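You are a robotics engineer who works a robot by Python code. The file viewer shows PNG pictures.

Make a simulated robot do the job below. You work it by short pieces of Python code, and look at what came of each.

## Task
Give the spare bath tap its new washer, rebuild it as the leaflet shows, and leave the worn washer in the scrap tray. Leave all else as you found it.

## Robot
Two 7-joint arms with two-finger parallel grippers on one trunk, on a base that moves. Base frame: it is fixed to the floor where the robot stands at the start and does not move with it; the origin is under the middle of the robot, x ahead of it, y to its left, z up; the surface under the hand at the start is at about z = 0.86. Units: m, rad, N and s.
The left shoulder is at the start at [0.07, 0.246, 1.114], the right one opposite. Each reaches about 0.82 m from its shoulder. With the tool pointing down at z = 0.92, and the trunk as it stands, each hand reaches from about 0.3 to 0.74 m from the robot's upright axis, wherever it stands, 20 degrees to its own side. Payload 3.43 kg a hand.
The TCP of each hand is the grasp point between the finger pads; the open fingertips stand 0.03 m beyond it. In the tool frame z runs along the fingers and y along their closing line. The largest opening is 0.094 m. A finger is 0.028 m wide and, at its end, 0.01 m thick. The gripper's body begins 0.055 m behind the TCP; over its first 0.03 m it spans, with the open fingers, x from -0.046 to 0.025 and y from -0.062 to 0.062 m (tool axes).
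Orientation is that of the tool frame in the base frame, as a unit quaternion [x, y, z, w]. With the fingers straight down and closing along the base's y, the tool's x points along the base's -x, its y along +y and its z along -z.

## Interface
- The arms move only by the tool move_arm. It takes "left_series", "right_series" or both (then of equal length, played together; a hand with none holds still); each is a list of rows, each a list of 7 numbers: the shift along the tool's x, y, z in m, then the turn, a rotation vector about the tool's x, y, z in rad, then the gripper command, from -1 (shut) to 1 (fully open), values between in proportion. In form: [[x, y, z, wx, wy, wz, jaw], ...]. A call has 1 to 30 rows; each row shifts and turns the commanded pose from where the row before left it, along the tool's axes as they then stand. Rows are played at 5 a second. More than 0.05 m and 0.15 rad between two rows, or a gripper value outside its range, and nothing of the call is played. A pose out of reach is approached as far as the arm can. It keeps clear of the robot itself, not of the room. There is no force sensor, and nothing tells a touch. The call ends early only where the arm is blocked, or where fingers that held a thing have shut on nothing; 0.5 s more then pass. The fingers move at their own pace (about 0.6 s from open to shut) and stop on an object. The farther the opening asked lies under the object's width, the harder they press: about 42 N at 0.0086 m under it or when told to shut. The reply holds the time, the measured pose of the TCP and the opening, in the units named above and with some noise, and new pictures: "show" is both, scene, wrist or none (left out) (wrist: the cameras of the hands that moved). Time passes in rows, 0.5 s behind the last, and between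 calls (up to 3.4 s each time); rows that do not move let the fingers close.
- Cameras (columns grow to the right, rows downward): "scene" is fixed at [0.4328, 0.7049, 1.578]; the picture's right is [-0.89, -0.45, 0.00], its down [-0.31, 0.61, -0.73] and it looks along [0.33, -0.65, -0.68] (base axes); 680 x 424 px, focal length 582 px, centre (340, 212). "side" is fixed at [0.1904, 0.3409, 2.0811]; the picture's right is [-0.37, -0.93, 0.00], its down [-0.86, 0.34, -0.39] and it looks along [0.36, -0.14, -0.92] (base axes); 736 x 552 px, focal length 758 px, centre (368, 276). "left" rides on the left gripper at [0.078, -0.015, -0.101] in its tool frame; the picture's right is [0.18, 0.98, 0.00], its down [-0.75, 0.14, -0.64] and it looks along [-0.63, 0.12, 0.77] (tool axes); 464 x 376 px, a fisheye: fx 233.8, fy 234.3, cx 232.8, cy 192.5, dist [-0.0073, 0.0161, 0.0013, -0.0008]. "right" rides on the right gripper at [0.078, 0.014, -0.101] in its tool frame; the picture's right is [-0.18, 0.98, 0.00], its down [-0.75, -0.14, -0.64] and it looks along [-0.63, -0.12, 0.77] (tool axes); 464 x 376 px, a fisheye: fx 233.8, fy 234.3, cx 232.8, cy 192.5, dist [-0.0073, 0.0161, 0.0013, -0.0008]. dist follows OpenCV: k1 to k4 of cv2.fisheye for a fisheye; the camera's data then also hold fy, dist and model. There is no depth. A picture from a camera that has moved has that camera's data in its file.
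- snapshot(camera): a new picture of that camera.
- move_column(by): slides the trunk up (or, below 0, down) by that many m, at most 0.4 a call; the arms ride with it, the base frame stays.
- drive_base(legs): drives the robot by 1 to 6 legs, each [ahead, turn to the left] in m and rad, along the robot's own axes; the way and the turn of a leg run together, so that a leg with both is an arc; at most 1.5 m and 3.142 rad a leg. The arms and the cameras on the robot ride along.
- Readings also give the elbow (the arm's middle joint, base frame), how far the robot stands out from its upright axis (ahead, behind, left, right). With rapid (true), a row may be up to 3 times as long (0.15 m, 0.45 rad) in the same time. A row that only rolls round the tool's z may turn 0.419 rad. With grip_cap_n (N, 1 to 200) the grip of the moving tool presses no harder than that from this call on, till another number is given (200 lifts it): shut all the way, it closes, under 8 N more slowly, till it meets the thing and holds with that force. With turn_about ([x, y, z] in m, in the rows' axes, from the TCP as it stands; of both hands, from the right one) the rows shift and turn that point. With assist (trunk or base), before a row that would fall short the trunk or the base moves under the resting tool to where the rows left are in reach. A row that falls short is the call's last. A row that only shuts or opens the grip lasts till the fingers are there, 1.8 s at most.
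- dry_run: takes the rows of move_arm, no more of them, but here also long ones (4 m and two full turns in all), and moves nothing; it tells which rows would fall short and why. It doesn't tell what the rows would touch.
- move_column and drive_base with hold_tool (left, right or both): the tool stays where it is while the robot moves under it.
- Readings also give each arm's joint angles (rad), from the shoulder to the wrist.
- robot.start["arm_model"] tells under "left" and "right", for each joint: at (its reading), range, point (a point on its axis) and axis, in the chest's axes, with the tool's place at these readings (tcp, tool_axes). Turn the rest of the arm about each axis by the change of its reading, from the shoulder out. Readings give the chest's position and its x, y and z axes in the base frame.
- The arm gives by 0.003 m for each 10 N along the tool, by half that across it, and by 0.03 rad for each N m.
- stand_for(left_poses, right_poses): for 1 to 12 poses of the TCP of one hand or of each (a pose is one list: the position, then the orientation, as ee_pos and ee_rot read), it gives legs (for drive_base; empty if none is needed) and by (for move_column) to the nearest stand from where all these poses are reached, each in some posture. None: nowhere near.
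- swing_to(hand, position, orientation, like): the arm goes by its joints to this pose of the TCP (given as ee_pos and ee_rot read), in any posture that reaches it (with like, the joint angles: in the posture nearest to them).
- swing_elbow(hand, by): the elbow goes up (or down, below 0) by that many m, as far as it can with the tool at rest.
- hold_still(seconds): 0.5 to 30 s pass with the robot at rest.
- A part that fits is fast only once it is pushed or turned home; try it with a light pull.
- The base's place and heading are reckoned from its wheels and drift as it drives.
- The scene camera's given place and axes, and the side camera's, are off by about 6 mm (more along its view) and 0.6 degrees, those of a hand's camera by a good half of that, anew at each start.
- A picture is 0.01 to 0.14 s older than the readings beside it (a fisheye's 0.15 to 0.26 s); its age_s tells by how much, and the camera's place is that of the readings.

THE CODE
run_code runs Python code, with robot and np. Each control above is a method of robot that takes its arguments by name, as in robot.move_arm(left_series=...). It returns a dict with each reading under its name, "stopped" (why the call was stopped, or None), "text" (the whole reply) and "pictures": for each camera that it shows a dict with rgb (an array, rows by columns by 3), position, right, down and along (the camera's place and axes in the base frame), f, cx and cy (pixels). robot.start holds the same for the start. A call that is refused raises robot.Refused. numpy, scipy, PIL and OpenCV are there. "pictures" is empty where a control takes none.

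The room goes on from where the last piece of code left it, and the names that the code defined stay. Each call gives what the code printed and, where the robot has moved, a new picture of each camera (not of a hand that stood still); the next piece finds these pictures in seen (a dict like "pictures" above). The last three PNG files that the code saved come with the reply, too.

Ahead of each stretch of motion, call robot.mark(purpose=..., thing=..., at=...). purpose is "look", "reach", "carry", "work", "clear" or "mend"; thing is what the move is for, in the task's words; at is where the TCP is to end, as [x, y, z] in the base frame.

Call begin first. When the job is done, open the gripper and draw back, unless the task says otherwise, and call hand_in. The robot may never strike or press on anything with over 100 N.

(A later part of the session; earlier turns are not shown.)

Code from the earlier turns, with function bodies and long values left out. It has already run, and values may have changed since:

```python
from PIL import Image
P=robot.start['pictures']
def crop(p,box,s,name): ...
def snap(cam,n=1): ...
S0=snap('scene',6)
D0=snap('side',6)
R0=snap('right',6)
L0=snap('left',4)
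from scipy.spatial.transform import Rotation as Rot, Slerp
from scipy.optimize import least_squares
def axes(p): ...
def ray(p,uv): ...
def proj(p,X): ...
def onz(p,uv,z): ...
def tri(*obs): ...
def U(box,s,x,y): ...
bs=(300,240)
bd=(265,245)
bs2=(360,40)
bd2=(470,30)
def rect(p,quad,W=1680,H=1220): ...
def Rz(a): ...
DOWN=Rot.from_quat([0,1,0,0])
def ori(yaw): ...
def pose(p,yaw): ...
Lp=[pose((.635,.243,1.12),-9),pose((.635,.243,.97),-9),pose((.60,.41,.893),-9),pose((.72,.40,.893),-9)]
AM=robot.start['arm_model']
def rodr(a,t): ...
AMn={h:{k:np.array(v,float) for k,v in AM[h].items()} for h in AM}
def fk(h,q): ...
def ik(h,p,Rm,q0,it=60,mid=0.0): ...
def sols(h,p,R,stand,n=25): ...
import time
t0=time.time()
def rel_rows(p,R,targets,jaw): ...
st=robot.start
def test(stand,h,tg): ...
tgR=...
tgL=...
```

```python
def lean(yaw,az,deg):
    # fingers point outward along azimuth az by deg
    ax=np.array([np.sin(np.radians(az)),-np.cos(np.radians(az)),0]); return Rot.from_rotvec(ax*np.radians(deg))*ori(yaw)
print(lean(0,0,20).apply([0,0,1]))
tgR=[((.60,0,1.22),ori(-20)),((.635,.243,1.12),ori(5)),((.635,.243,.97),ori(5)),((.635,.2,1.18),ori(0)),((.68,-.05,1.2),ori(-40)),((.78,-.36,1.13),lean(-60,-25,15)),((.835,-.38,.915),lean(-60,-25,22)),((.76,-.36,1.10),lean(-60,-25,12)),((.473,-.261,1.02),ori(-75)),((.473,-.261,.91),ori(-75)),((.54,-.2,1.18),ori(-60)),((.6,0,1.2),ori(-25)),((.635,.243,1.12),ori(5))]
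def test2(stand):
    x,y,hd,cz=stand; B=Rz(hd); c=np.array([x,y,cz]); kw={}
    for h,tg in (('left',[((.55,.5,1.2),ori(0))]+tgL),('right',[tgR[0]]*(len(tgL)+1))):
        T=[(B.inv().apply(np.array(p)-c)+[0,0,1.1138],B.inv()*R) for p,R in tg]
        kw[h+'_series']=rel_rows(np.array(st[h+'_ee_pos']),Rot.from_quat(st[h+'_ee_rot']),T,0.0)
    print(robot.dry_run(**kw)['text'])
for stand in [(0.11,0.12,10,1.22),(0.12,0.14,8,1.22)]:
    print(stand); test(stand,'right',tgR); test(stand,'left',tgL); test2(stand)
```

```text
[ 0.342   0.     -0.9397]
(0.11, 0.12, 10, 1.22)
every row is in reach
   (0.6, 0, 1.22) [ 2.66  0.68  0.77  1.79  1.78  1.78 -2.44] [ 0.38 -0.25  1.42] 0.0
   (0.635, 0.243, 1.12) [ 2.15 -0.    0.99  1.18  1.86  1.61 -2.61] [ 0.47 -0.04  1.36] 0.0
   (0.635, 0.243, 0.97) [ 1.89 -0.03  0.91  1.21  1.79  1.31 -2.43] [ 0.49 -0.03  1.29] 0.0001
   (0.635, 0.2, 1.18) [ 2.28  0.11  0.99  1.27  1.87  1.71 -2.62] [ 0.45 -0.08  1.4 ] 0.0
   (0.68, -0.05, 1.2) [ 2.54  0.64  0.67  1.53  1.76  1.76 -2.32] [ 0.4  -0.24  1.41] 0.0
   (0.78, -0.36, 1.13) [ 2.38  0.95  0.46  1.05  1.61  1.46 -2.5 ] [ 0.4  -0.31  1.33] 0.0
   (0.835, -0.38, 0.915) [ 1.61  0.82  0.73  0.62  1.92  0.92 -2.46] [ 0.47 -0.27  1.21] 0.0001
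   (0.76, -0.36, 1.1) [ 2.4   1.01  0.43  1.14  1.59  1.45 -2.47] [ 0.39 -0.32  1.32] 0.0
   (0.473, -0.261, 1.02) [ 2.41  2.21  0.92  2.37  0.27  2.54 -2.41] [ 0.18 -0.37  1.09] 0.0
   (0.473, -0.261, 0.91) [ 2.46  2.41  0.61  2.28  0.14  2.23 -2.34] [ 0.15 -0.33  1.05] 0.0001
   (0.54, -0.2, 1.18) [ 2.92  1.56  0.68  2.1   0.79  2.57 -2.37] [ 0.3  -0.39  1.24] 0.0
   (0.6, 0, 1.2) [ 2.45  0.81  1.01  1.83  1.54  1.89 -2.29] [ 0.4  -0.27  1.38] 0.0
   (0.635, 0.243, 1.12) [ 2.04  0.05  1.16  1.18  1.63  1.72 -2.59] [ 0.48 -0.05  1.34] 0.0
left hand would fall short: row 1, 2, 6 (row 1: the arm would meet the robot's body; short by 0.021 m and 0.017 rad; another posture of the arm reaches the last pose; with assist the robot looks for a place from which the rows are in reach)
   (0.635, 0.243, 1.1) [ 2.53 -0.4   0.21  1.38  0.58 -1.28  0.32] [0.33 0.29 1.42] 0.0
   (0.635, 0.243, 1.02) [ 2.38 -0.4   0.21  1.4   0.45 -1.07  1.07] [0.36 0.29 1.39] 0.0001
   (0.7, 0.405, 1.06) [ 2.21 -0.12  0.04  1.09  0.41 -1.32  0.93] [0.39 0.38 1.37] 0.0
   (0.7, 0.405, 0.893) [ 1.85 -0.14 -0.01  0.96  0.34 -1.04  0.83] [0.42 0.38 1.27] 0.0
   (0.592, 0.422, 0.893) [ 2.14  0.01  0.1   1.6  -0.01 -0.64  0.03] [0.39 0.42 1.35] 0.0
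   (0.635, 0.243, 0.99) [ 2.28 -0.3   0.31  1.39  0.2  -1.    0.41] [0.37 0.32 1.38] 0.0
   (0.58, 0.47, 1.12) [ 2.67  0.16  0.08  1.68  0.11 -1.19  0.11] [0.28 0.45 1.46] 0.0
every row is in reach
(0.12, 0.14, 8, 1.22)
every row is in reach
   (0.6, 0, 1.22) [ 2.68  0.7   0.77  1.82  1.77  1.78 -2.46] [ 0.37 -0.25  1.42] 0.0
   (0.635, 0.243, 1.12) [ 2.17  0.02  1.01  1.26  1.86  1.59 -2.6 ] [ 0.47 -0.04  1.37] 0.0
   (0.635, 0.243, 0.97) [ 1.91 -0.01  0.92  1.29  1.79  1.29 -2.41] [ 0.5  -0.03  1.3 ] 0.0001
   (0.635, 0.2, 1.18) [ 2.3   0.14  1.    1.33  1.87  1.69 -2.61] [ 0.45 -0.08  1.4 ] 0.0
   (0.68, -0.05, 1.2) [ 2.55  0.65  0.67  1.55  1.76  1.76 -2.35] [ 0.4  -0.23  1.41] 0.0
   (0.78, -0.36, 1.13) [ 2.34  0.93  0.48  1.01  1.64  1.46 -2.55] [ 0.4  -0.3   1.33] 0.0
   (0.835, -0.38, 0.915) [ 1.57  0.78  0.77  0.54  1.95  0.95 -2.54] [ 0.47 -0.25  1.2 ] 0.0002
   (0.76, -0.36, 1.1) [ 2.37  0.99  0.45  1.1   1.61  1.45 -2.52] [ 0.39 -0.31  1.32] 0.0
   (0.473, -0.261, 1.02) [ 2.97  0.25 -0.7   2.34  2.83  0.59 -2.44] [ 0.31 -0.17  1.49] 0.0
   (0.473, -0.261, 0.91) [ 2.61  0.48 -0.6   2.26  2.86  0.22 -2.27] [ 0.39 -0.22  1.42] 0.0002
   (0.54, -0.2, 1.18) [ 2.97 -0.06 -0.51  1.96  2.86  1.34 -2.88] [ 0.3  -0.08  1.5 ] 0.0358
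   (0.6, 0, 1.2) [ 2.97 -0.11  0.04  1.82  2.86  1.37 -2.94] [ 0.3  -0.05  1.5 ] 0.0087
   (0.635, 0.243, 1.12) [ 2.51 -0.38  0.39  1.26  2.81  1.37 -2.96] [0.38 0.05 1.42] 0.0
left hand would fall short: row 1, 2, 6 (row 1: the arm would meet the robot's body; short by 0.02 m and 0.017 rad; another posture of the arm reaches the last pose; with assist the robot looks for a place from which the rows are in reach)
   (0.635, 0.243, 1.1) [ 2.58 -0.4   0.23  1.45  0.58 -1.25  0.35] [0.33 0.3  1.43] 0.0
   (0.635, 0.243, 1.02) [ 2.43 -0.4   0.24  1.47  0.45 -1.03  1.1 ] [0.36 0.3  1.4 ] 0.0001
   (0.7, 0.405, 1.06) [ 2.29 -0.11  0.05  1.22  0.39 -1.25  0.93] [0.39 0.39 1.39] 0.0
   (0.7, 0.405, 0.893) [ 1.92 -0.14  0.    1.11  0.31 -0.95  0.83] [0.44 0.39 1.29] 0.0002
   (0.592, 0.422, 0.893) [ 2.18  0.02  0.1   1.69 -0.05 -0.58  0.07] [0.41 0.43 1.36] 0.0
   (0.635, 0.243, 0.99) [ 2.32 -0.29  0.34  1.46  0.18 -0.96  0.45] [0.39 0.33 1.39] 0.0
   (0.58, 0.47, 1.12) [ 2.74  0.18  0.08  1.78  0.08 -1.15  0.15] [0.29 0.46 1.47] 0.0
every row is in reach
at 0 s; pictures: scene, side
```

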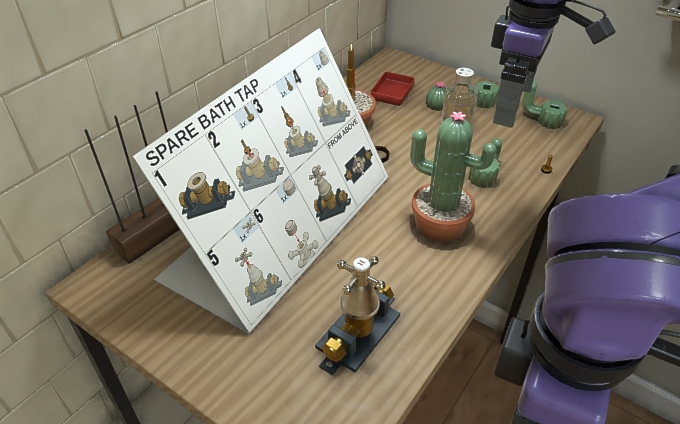

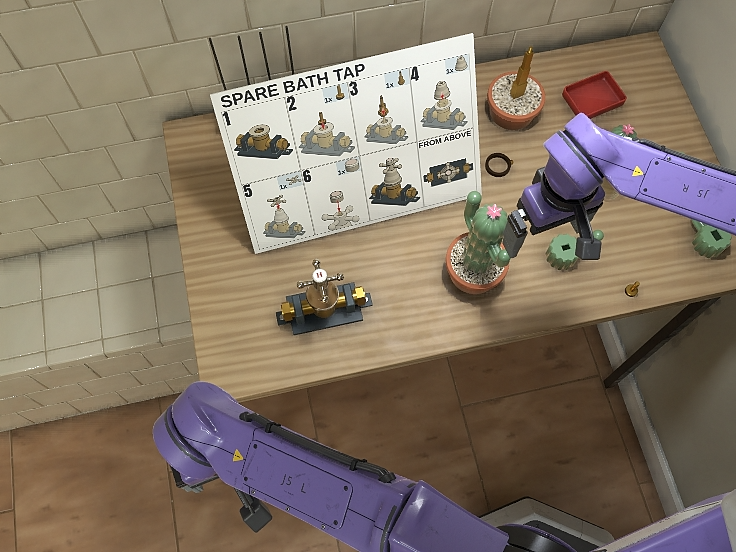

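```python
robot.mark(purpose='reach',thing='spare bath tap',at=[0.422,0.617,1.243])
r=robot.move_column(by=0.11); print(r['text'])
a=np.arctan2(0.12,0.106)
r=robot.drive_base(legs=[[0,float(a)],[0.16,0],[0,float(np.radians(10)-a)]]); print(r['text'])
last=r
```

```text
time: 1.9
left_ee_pos: [0.3934, 0.4368, 1.2453]
left_ee_rot: [0.001, 1.0, -0.001, -0.001]
left_finger_gap: 0.0939
left_joint angles: [2.96, -0.154, -0.684, 1.826, 0.686, -1.517, -0.293]
left_elbow: [0.144, 0.2211, 1.5032]
right_ee_pos: [0.5361, -0.0669, 1.2396]
right_ee_rot: [0.001, 1.0, 0.0, 0.0]
right_finger_gap: 0.0939
right_joint angles: [2.382, 0.216, 0.953, 1.26, 1.845, 1.85, -2.962]
right_elbow: [0.2803, -0.2838, 1.4173]
trunk travel left (down, up): [-0.804, 0.036]
robot x, y, heading: [0.0039, 0.0003, -0.001]
stands out: [0.589, 0.272, 0.498, 0.364]
chest position: [0.0005, 0.0001, 1.2248]
chest axes: [[1.0, 0.0, -0.0004], [0.0, 1.0, -0.0001], [0.0004, 0.0001, 1.0]]
time: 7.6
left_ee_pos: [0.4135, 0.6172, 1.246]
left_ee_rot: [-0.088, 0.996, 0.0, 0.001]
left_finger_gap: 0.0939
left_joint angles: [2.962, -0.154, -0.682, 1.826, 0.686, -1.518, -0.291]
left_elbow: [0.2063, 0.3616, 1.5029]
right_ee_pos: [0.6413, 0.1493, 1.2404]
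right_ee_rot: [-0.086, 0.996, 0.0, 0.0]
right_finger_gap: 0.0939
right_joint angles: [2.382, 0.215, 0.955, 1.257, 1.843, 1.855, -2.964]
right_elbow: [0.4277, -0.1106, 1.4212]
trunk travel left (down, up): [-0.804, 0.036]
robot x, y, heading: [0.0994, 0.1193, 0.174]
stands out: [0.588, 0.272, 0.498, 0.363]
chest position: [0.1009, 0.1215, 1.2235]
chest axes: [[0.9848, 0.1737, 0.0002], [-0.1737, 0.9848, -0.0008], [-0.0003, 0.0007, 1.0]]
at 8 s; pictures: scene, right, left, side
```

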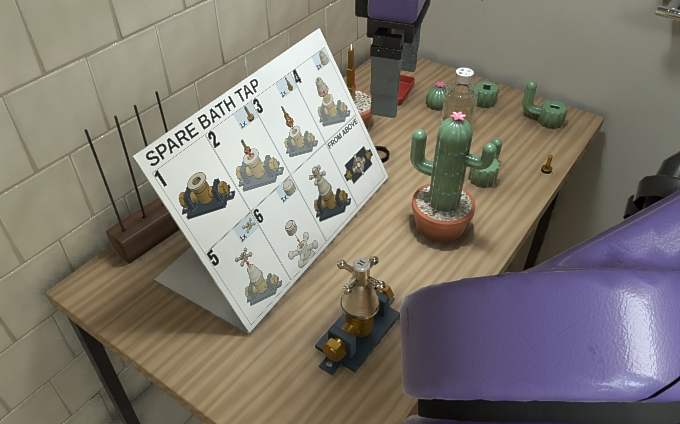

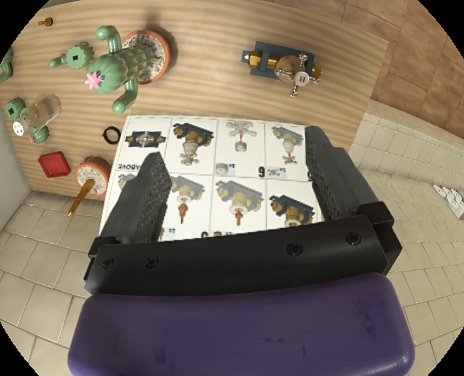

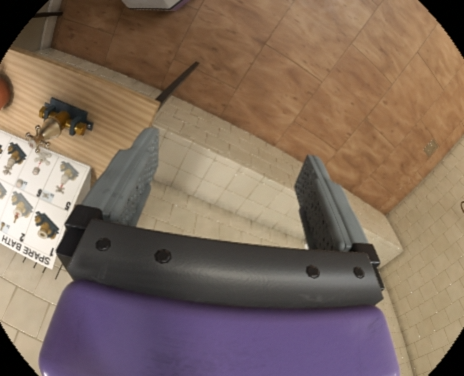

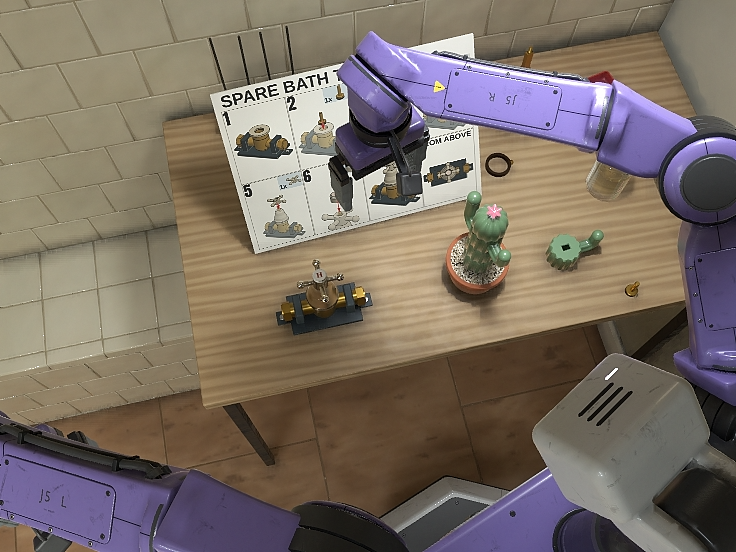

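```python
for i in range(4):
    p=robot.snapshot(camera='left')['pictures']['left']; print(p['position'],p['right'],p['along'],p['rgb'][100,100])
print(seen['left']['position'],seen['left']['right'],seen['left']['along'])
print(last['left_ee_pos'],last['left_ee_rot'])
R1=snap('right',4);L1=snap('left',4);S1=snap('scene',4);D1=snap('side',4)
# camera mount from readings
for h,pp,rr in (('left',P['left'],st),('left',seen['left'],last),('right',P['right'],st),('right',seen['right'],last)):
    Rt=Rot.from_quat(rr[h+'_ee_rot']); print(h,Rt.inv().apply(pp['position']-rr[h+'_ee_pos']),Rot.from_matrix(Rt.inv().as_matrix()@axes(pp)).as_rotvec())
crop(R1,(230,25,335,105),11,'a.png'); crop(L1,(10,85,105,160),11,'b.png')
im=Image.fromarray(R1['rgb']).crop((105,105,335,250)).rotate(180); im.resize((im.width*7,im.height*7),Image.LANCZOS).save('c.png')
```

```text
[0.3377 0.5915 1.3456] [-0.3513  0.9363 -0.0001] [ 0.6025  0.2261 -0.7655] [126  99  68]
[0.3377 0.5915 1.3456] [-0.3513  0.9363 -0.0001] [ 0.6025  0.2261 -0.7655] [126  99  68]
[0.3377 0.5915 1.3456] [-0.3513  0.9363 -0.0001] [ 0.6025  0.2261 -0.7655] [121  95  65]
[0.3377 0.5915 1.3456] [-0.3513  0.9363 -0.0001] [ 0.6025  0.2261 -0.7655] [124  96  66]
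[0.3377 0.5915 1.3456] [-0.3513  0.9363 -0.0001] [ 0.6025  0.2261 -0.7655]
[0.4135, 0.6172, 1.246] [-0.088, 0.996, 0.0, 0.001]
left [ 0.0795 -0.0148 -0.101 ] [-0.5827 -0.4794  1.3235]
left [ 0.0789 -0.012  -0.0998] [-0.5801 -0.4821  1.3278]
right [ 0.0785  0.0149 -0.1008] [-0.5035 -0.6097  1.677 ]
right [ 0.0782  0.0147 -0.0997] [-0.5052 -0.6088  1.6756]
at 8 s; pictures: a.png, b.png, c.png
```

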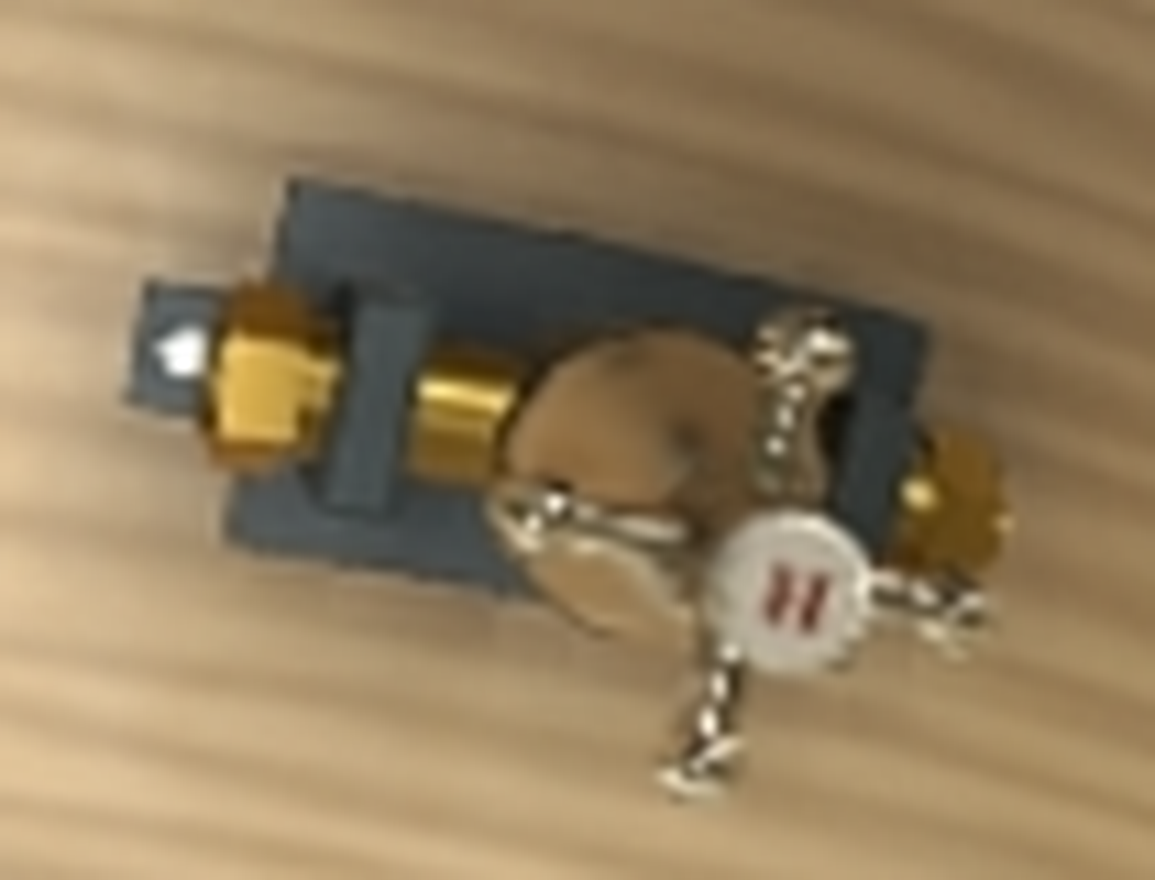

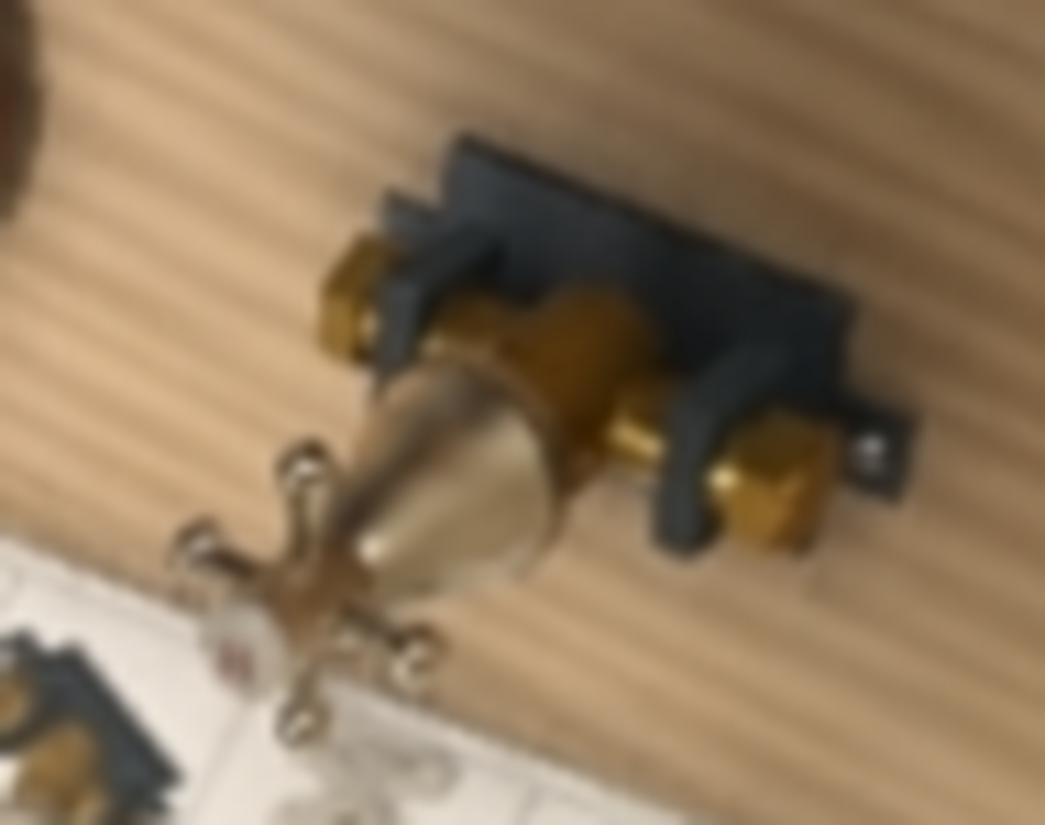

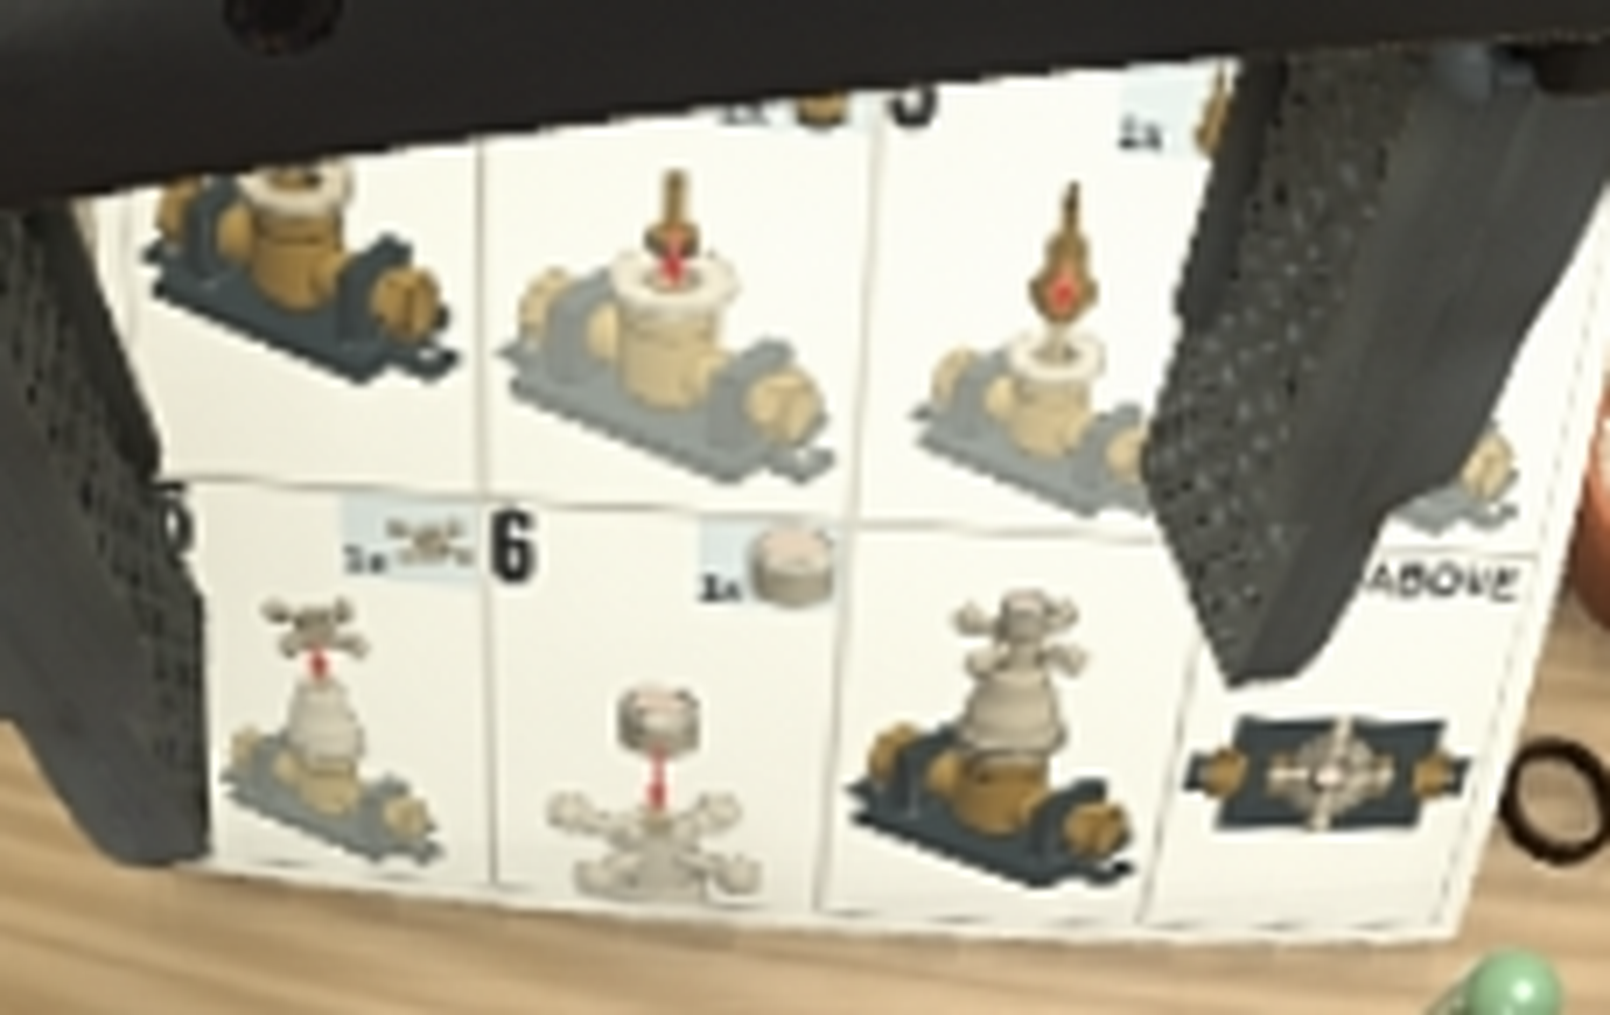

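```python
print('cap',tri((R1,U((230,25),11,797,597)),(L1,U((10,85),11,232,660))))
print('plNL',tri((R1,U((230,25),11,930,328)),(L1,U((10,85),11,853,305))),'plNR',tri((R1,U((230,25),11,290,178)),(L1,U((10,85),11,460,138))))
LOG={'left':[(P['left'],st),(L1,last)],'right':[(P['right'],st),(R1,last)]}
def mount(h):
    ts=[];Rs=[]
    for pp,rr in LOG[h]:
        Rt=Rot.from_quat(rr[h+'_ee_rot']); ts.append(Rt.inv().apply(pp['position']-rr[h+'_ee_pos'])); Rs.append(Rot.from_matrix(Rt.inv().as_matrix()@axes(pp)))
    return np.mean(ts,0),Rot.concatenate(Rs).mean()
MT={'left':(np.array([0.078,-0.015,-0.101]),mount('left')[1]),'right':(np.array([0.078,0.014,-0.101]),mount('right')[1])}
def toolpose(h,pp=None):
    if pp is None: pp=robot.snapshot(camera=h)['pictures'][h]
    R=Rot.from_matrix(axes(pp))*MT[h][1].inv(); return pp['position']-R.apply(MT[h][0]),R
def ypr(R): return (R*DOWN.inv()).as_euler('zyx',degrees=True)
def J(w): return float(np.clip(w/0.094*2-1,-1,1))
CMD={h:list(toolpose(h))+[1.0] for h in ('left','right')}
from scipy.ndimage import gaussian_filter1d
def plan(h,wps,v=0.04,w=0.12,blend=0.02,n=None,ease=True):
    # wps: (pos,Rot or None,jaw or None); corner-rounded path with eased ends
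    p,R,j=CMD[h]; Ps=[np.array(p)];Rs=[R];Js=[j]
    for a,b,c in wps:
        Ps.append(np.array(a,float));Rs.append(Rs[-1] if b is None else b);Js.append(Js[-1] if c is None else c)
    L=[max(np.linalg.norm(Ps[i+1]-Ps[i]),(Rs[i].inv()*Rs[i+1]).magnitude()*v/w,1e-5) for i in range(len(wps))]
    s=np.r_[0,np.cumsum(L)]; T=s[-1]; g=np.linspace(0,T,1001)
    Pg=np.stack([np.interp(g,s,np.array(Ps)[:,k]) for k in range(3)],1)
    if len(wps)>1 and blend>0:
        sg=min(blend/T*1000,240); ext=np.r_[2*Pg[0]-Pg[:0:-1],Pg,2*Pg[-1]-Pg[-2::-1]]
        Pg=gaussian_filter1d(ext,sg,axis=0,truncate=2.5)[1000:2001]
    if n is None: n=int(np.ceil(T/v+(1.6 if ease else 0)))
    wt=np.ones(n)
    if ease and n>=3: wt[0]=.45; wt[-1]=.3
    if ease and n>=5: wt[-2]=.7
    u=np.cumsum(wt)/wt.sum()*T; u=np.minimum(u,T); sl=Slerp(s,Rot.concatenate(Rs))
    return [(np.array([np.interp(x,g,Pg[:,k]) for k in range(3)]),sl(x),float(np.interp(x,s,Js))) for x in u]
def torows(h,seq):
    p,R,_=CMD[h]; rows=[]
    for p2,R2,j in seq:
        rows.append([float(a) for a in list(R.inv().apply(p2-p))+list((R.inv()*R2).as_rotvec())+[j]]); p,R=p2,R2
    return rows
def play(dry=False,**seqs):
    global last
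    n=max(len(s) for s in seqs.values())
    seqs={h:s+[s[-1]]*(n-len(s)) for h,s in seqs.items()}
    kw={h+'_series':torows(h,s) for h,s in seqs.items()}
    if dry: print(n,'rows:',robot.dry_run(**kw)['text']); return
    kw.update(EXTRA); EXTRA.clear()
    r=robot.move_arm(show='wrist',**kw); last=r
    if r['stopped']: print('STOPPED',r['text'])
    for h,s in seqs.items():
        CMD[h]=list(s[-1]); pp=r['pictures'][h]; LOG[h].append(({k:v for k,v in pp.items() if k!='rgb'},{k:v for k,v in r.items() if k!='pictures'}))
        p,R=toolpose(h,pp)
        print(h,'n',n,'at',p,'err mm',((p-CMD[h][0])*1e3).round(2),'ypr',ypr(R).round(2),'gap',r[h+'_finger_gap'],'q',r[h+'_joint angles'],'elb',np.round(r[h+'_elbow'],2),'cz',r['chest position'][2])
    if r['stopped']: raise RuntimeError(r['stopped'])
    return r
EXTRA={}
def go(h,wps,dry=False,**k): return play(dry=dry,**{h:plan(h,wps,**k)})
sl_=plan('left',[((.615,.262,1.13),ori(-9),J(.05))],v=.045)
sr_=plan('right',[((.62,-.02,1.235),ori(-18),J(.04))],v=.04)
play(dry=True,left=sl_,right=sr_)
robot.mark(purpose='reach',thing='cap of the spare bath tap',at=[.615,.262,1.13])
play(left=sl_,right=sr_)
L2=snap('left',4); R2=snap('right',3); S2=snap('scene',3); D2=snap('side',3)
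crop(L2,(130,30,350,240),6,'a.png')
```

```text
cap (array([0.6302, 0.2494, 1.0079]), array([0.0003, 0.0003]))
plNL (array([0.6058, 0.3145, 0.8605]), array([0.001, 0.001])) plNR (array([0.5875, 0.1963, 0.858 ]), array([0.0019, 0.0019]))
12 rows: every row is in reach
left n 12 at [0.6149 0.2606 1.1307] err mm [-0.13 -1.44  0.72] ypr [-9.    0.06  0.26] gap 0.0514 q [2.562, -0.208, 0.361, 1.429, 0.321, -1.302, 0.466] elb [0.32 0.34 1.44] cz 1.2256
right n 12 at [ 0.6202 -0.0195  1.2349] err mm [ 0.19  0.45 -0.15] ypr [-18.1   -0.17  -0.06] gap 0.0402 q [2.641, 0.675, 0.747, 1.681, 1.742, 1.836, -2.592] elb [ 0.37 -0.25  1.42] cz 1.2256
at 10 s; pictures: scene, right, left, side, a.png
```

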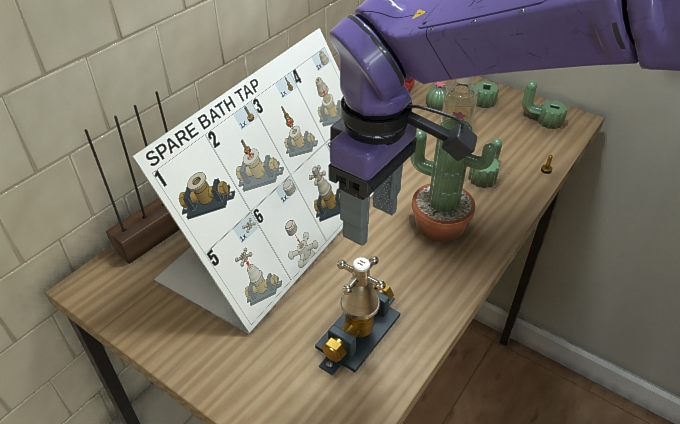

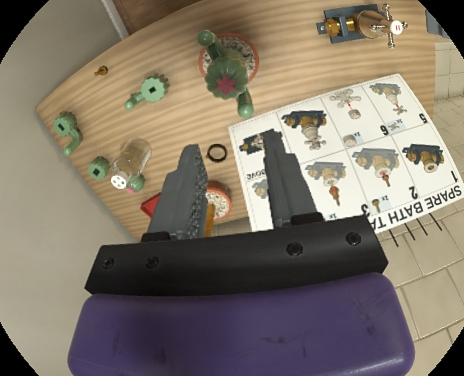

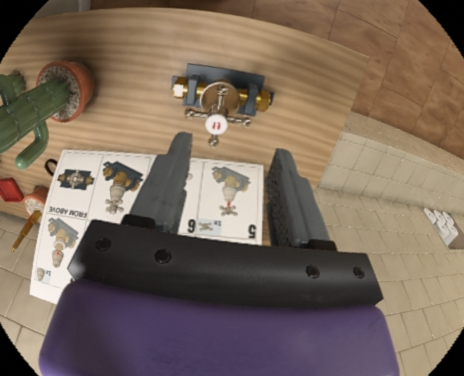

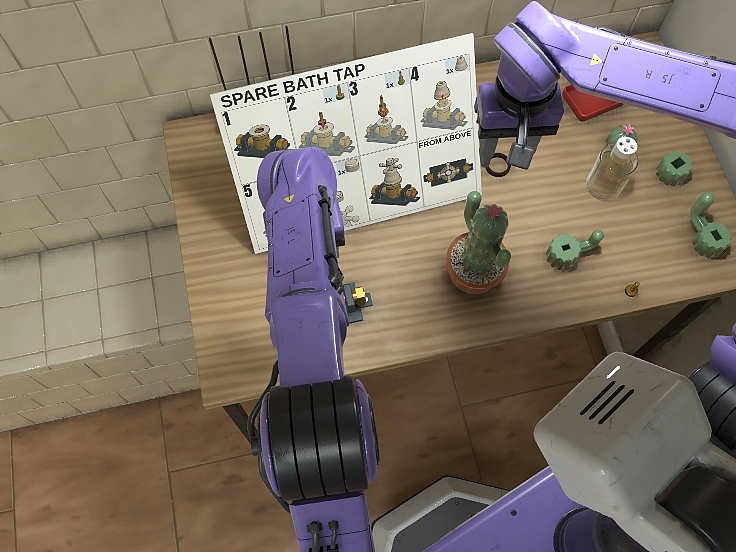

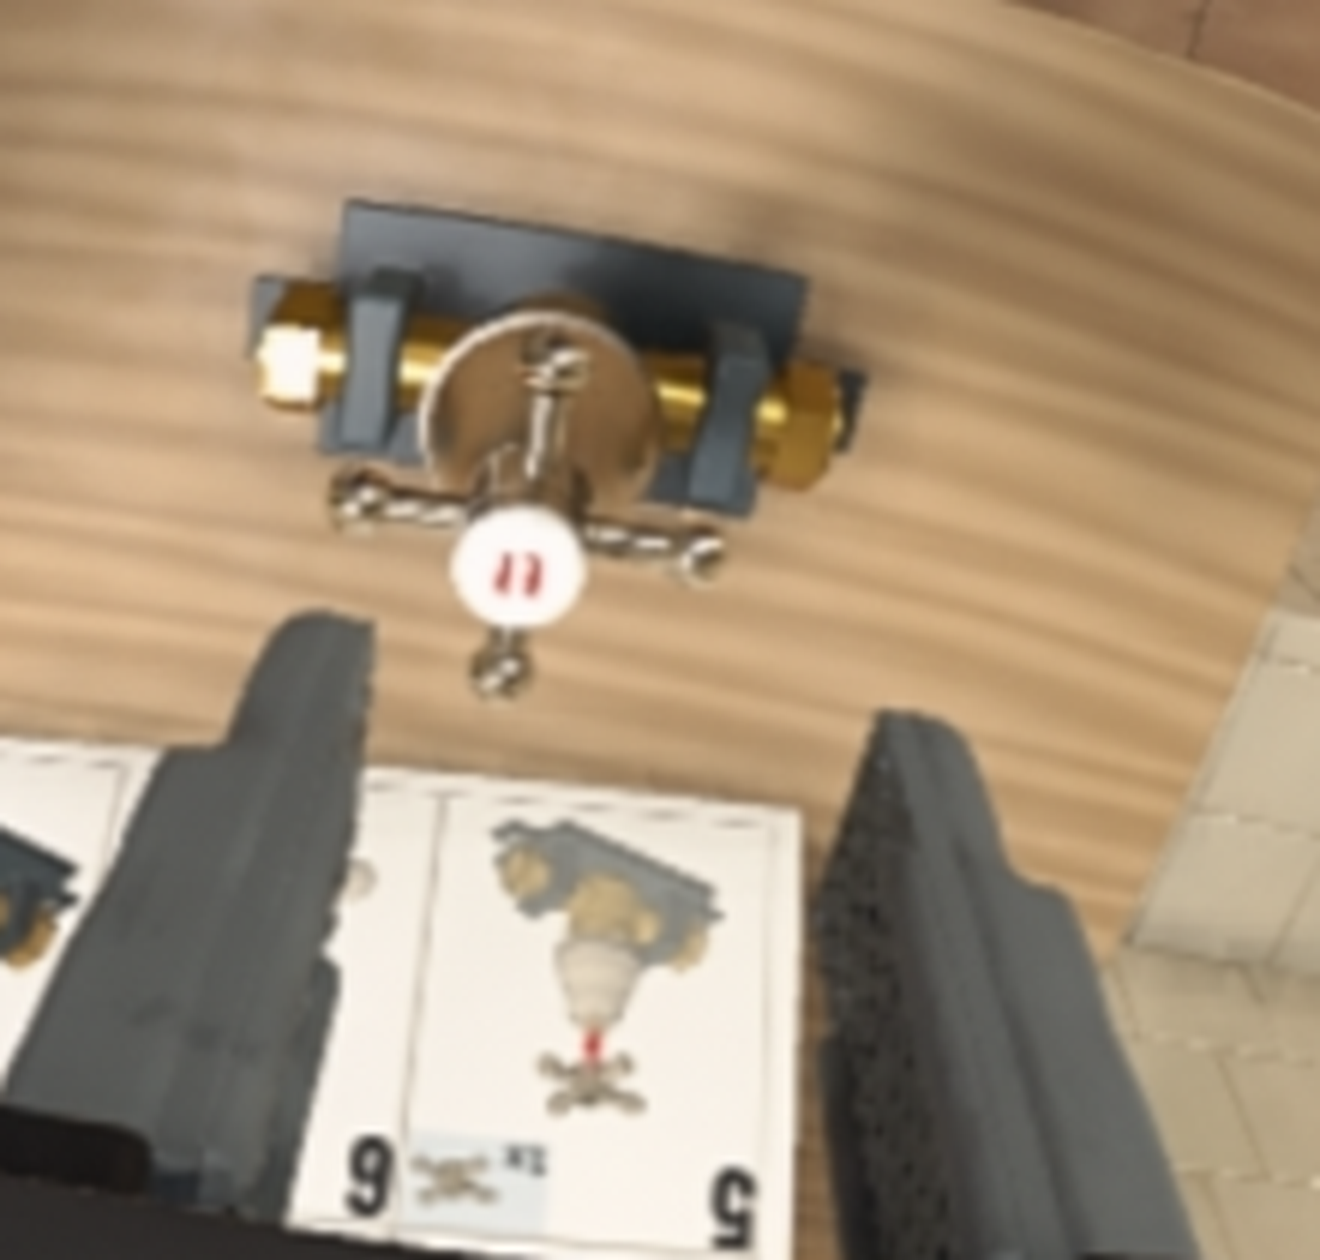

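```python
from PIL import ImageDraw
def gcrop(p,box,s,name=None,pts=None,lines=None,step=10,gam=1.0):
    a=p['rgb']
    if gam!=1: a=(255*(a/255.)**gam).astype(np.uint8)
    im=Image.fromarray(a).crop(box); im=im.resize((int(im.width*s),int(im.height*s)),Image.BICUBIC); d=ImageDraw.Draw(im)
    for x in range(-(-box[0]//step)*step,box[2],step): d.line([((x-box[0])*s,0),((x-box[0])*s,6)],fill='cyan'); d.text(((x-box[0])*s+2,5),str(x),fill='cyan')
    for y in range(-(-box[1]//step)*step,box[3],step): d.line([(0,(y-box[1])*s),(6,(y-box[1])*s)],fill='cyan'); d.text((8,(y-box[1])*s-4),str(y),fill='cyan')
    if pts is not None:
        for u in np.atleast_2d(pts):
            x,y=(u[0]-box[0])*s,(u[1]-box[1])*s; d.ellipse([x-2,y-2,x+2,y+2],fill='lime')
    for l in lines or []: d.line([((u[0]-box[0])*s,(u[1]-box[1])*s) for u in l],fill='lime')
    if name: im.save(name)
    return im
def hcat(ims,name):
    o=Image.new('RGB',(sum(i.width for i in ims),max(i.height for i in ims))); x=0
    for i in ims: o.paste(i,(x,0)); x+=i.width
    o.save(name)
gcrop(S2,(320,180,420,300),10,'a.png')
gcrop(R2,(305,0,420,60),11,'b.png')
gcrop(R2,(165,115,310,200),9,'c.png',gam=.7)
```

```text
at 10 s; pictures: a.png, b.png, c.png
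```

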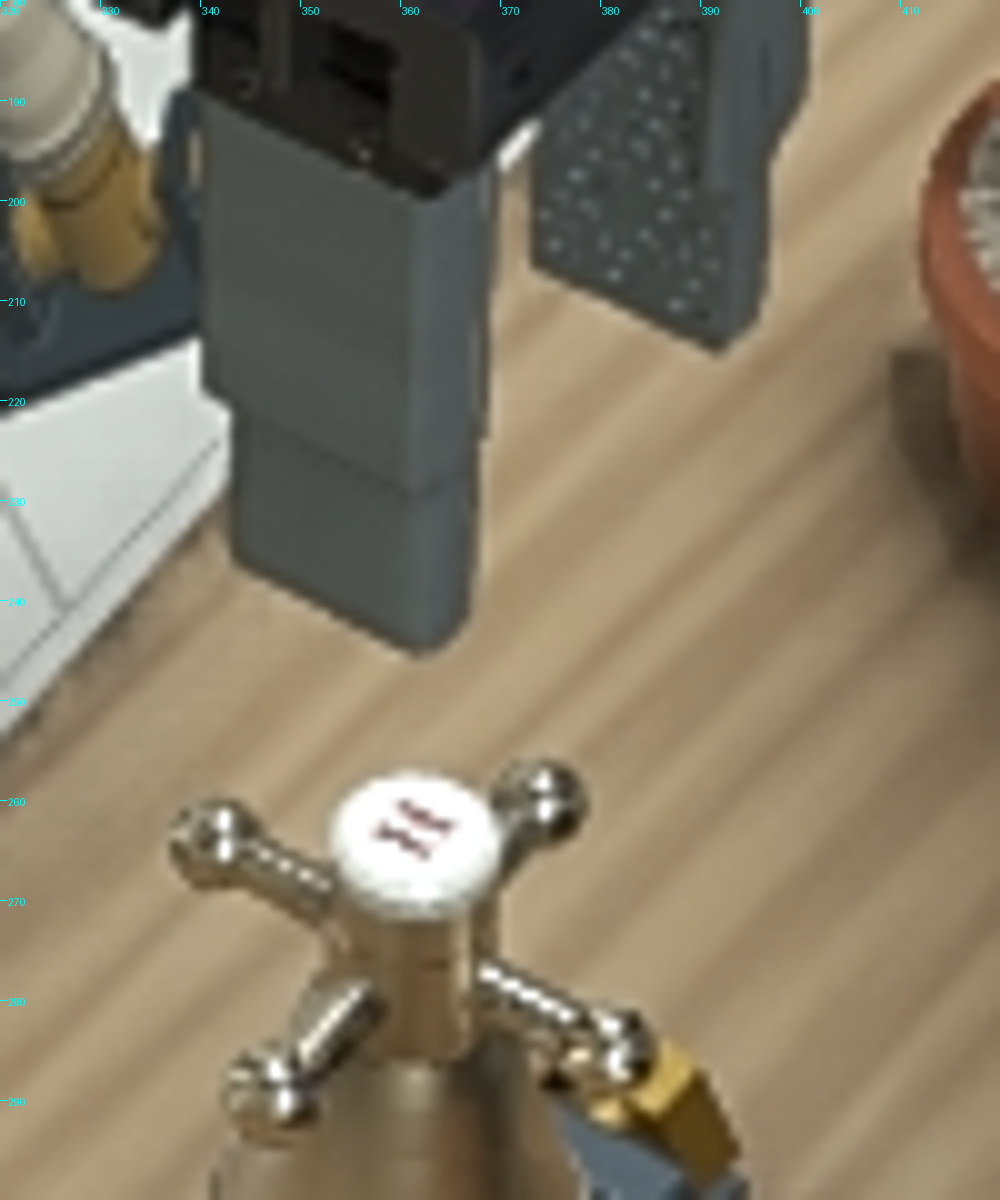

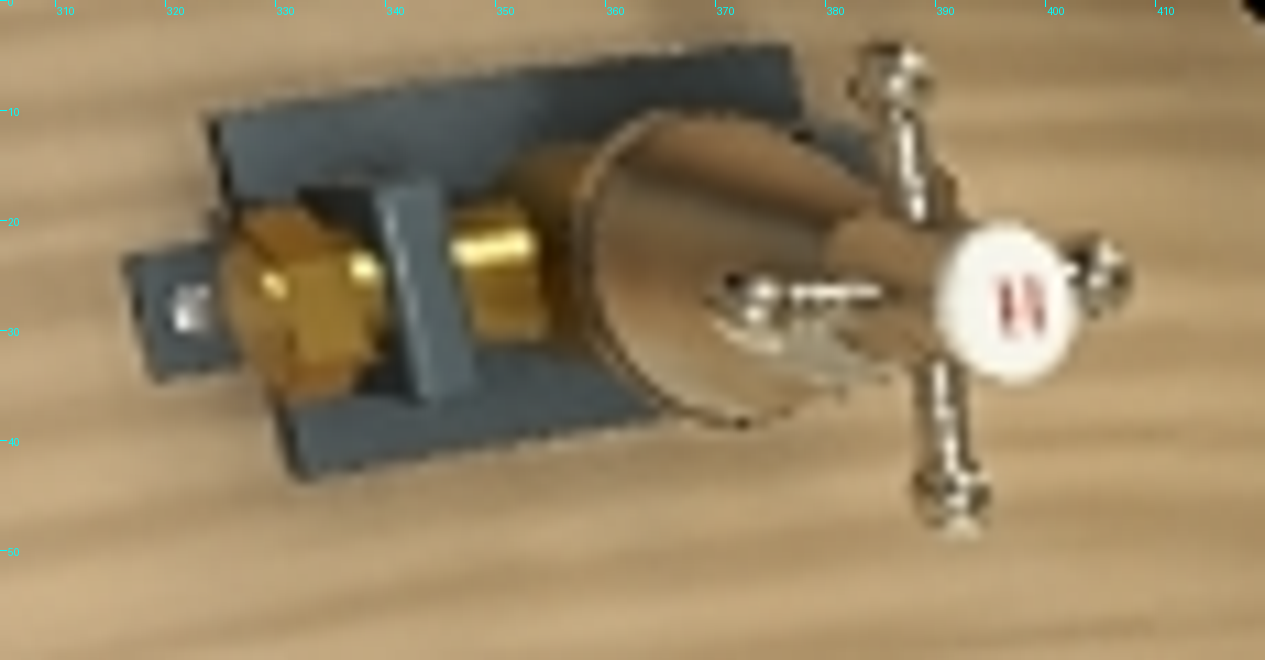

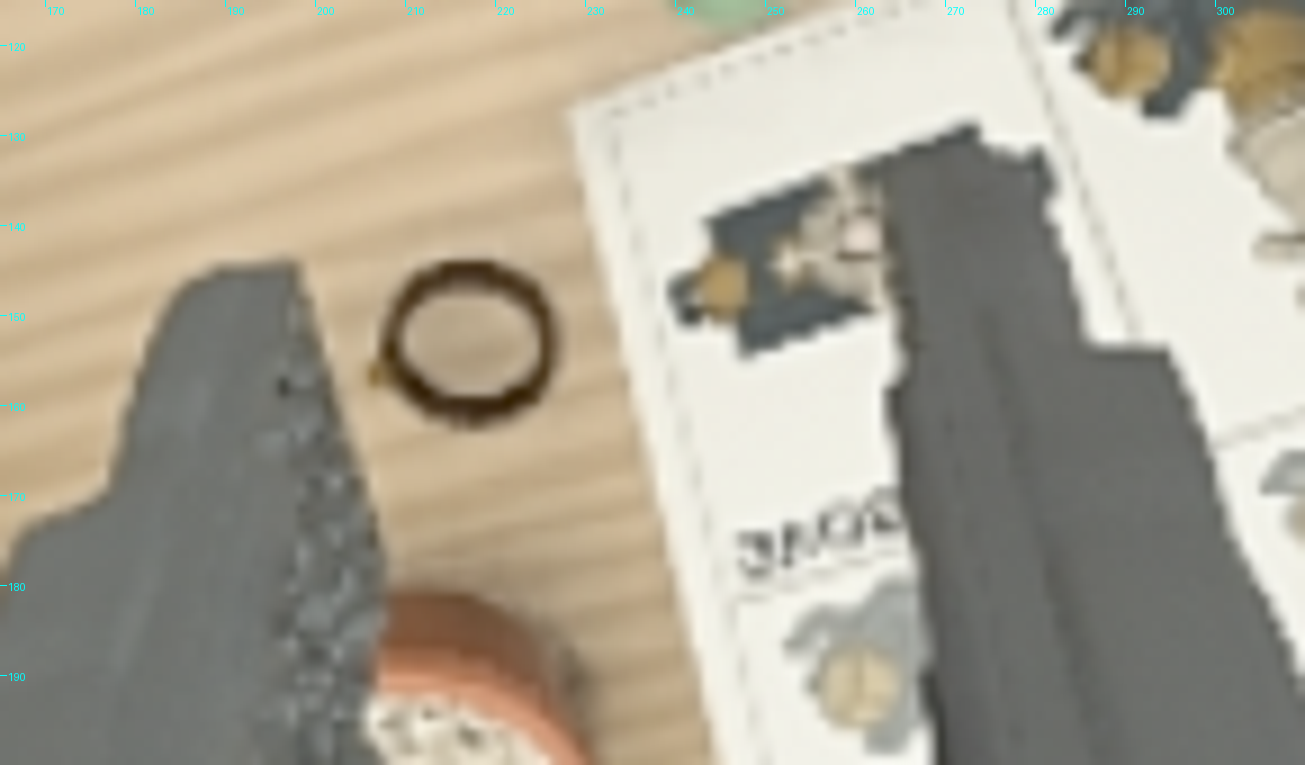

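```python
OB=[]  # (cam, pic, name, uv)
def add(cam,p,box,s,**k):
    for n,uv in k.items(): OB.append((cam,p,n,U(box,s,*uv)))
add('scene',S0,bs,7,cap=(430,160),bF=(290,170),bL=(330,348),bR=(518,140),bN=(568,314),pNL=(385,908),pNR=(702,513),pFL=(107,738))
add('side',D0,bd,10,cap=(546,298),bF=(512,178),bL=(355,400),bR=(753,318),bN=(598,545),pNL=(287,888),pNR=(980,745),pFL=(210,515),pFR=(892,372))
add('right',R1,(230,25),11,cap=(797,597),pNL=(930,328),pNR=(290,180),pFR=(222,540),bN=(800,355),bF=(702,762),bL=(945,610))
add('left',L1,(10,85),11,cap=(232,660),bN=(305,468),bR=(200,548),bF=(300,715),bL=(412,658),pNR=(458,142),pNL=(850,310))
add('left',L2,(130,30),6,cap=(518,573),bN=(556,362),bR=(360,500),bF=(500,672),bL=(698,553),pNR=(347,204),pNL=(808,281),pFR=(319,450),pFL=(750,517))
add('right',R2,(305,0),11,cap=(1022,305),bN=(893,80),bR=(748,305),bF=(952,495),bL=(1097,272),pNR=(215,120),pNL=(792,45),pFR=(303,480))
FO=[] # (cam, hand, toolpose or None, gap, sx, sy, uv)
FO+=[('left','left',None,.0514,1,-1,U((130,30),6,375,622)),('left','left',None,.0514,1,1,U((130,30),6,876,709)),('left','left',None,.0514,-1,1,U((130,30),6,814,905)),
     ('left','left',None,.0939,1,-1,U((0,100),5,795,142)),('left','left',None,.0939,-1,-1,U((0,100),5,792,325)),('left','left',None,.0939,1,1,(921/3,464/3)),('left','left',None,.0939,-1,1,(884/3,555/3)),
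     ('right','right',None,.0402,1,-1,U((165,115),9,299,260)),('right','right',None,.0402,-1,-1,U((165,115),9,386,560)),
     ('right','right',None,.0939,1,-1,(511/3.2,20+421/3.2)),('right','right',None,.0939,-1,-1,(551/3.2,20+520/3.2)),('right','right',None,.0939,1,1,(976/3.2,20+343/3.2))]
tp2=toolpose('left',L2)
FO+=[('scene','left',tp2,.0514,1,-1,U((320,180),10,722,356)),('scene','left',tp2,.0514,-1,-1,U((320,180),10,532,265))]
CAMS=['left','right','scene','side']
def corr(cam,p,c=None):
    c=CAL[cam] if c is None else c
    A=axes(p); q=dict(p); q['position']=p['position']+A@c[:3]; B=A@Rot.from_rotvec(c[3:]).as_matrix()
    q['right'],q['down'],q['along']=B.T; return q
def toolcam(h,c=None):
    p=dict(L2 if h=='left' else R2); p['position']=MT[h][0]; p['right'],p['down'],p['along']=MT[h][1].as_matrix().T
    return corr(h,p,c)
def model(t):
    x,y,yaw,zp,zb,zc,rb,a,b=t[:9]; R=Rz(yaw); o=np.array([x,y,0])
    m=dict(cap=(0,0,zc),bF=(rb,0,zb),bN=(-rb,0,zb),bL=(0,rb,zb),bR=(0,-rb,zb),pNL=(-a,b,zp),pNR=(-a,-b,zp),pFL=(a,b,zp),pFR=(a,-b,zp))
    return {k:o+R.apply(v) for k,v in m.items()}
def resid(v,verbose=False):
    C={c:v[6*i:6*i+6] for i,c in enumerate(CAMS)}; t=v[24:]; m=model(t); out=[]
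    for cam,p,n,uv in OB:
        e=proj(corr(cam,p,C[cam]),m[n])-uv; out+=list(e/.5)
        if verbose and abs(e).max()>.7: print(cam,n,e)
    for cam,h,tp,g,sx,sy,uv in FO:
        X=np.array([sx*t[9],sy*(g/2+t[10]),.03])
        e=(proj(toolcam(h,C[h]),X) if tp is None else proj(corr(cam,S0 if cam=='scene' else D0,C[cam]),tp[0]+tp[1].apply(X)))-uv; out+=list(e/.6)
        if verbose and abs(e).max()>.7: print('F',cam,g,sx,sy,e)
    for c in CAMS:
        s=(.003,.006) if c in('left','right') else (.012,.014); out+=list(C[c][:3]/s[0])+list(C[c][3:]/s[1])
    out+=[(t[9]-.014)/.001,t[10]/.0005]
    return np.array(out)
v0=np.r_[np.zeros(24),.63,.249,-9,.865,.987,1.01,.0315,.035,.06,.014,0]
def BA():
    global CAL,TAP,v0
    s=least_squares(resid,v0,loss='soft_l1',x_scale='jac'); v0=s.x; resid(s.x,True)
    sd=np.sqrt(np.diag(np.linalg.inv(s.jac.T@s.jac)))
    CAL={c:s.x[6*i:6*i+6] for i,c in enumerate(CAMS)}; TAP=s.x[24:]; print(CAL); print(TAP); print(sd[24:])
BA()
```

```text
right cap [-1.1706  0.1084]
right bF [-1.151   0.4351]
left bF [0.2319 0.8374]
F left 0.0939 1 -1 [0.117  0.7247]
F left 0.0939 -1 1 [-0.8736  0.8712]
{'left': array([ 0.0029, -0.0001,  0.0024,  0.0087, -0.0101, -0.0075]), 'right': array([ 0.0017, -0.    ,  0.0003, -0.0032, -0.0105, -0.0048]), 'scene': array([ 0.002 ,  0.0042, -0.0024, -0.0047,  0.0018,  0.0023]), 'side': array([-0.0041, -0.0008,  0.0026, -0.0057,  0.0032, -0.0014])}
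[ 0.6315  0.2449 -8.9987  0.8619  0.9844  1.008   0.0315  0.0346  0.0599  0.0133  0.0008]
[0.0007 0.0004 0.2251 0.0021 0.0014 0.0014 0.0002 0.0003 0.0003 0.0002 0.0003]
at 10 s; pictures: none, as the robot has not moved
```

```python
def sync(h):
    p,R=toolpose(h); CMD[h][0]=p; CMD[h][1]=R
sync('left')
robot.mark(purpose='reach',thing='cap of the spare bath tap',at=[.6315,.2449,1.027])
go('left',[((.6315,.2449,1.056),ori(-9),J(.042))],v=.03)
L3=snap('left',4); S3=snap('scene',4)
m=model(TAP)
gcrop(L3,(170,50,310,200),8,'a.png',pts=proj(corr('left',L3),np.array(list(m.values()))))
gcrop(S3,(320,220,420,320),11,'b.png')
```

```text
left n 5 at [0.6321 0.2451 1.0556] err mm [ 0.59  0.22 -0.38] ypr [-8.9   0.05 -0.25] gap 0.041 q [2.368, -0.225, 0.389, 1.365, 0.178, -1.159, 0.494] elb [0.35 0.34 1.41] cz 1.2251
at 12 s; pictures: scene, left, side, a.png, b.png
```

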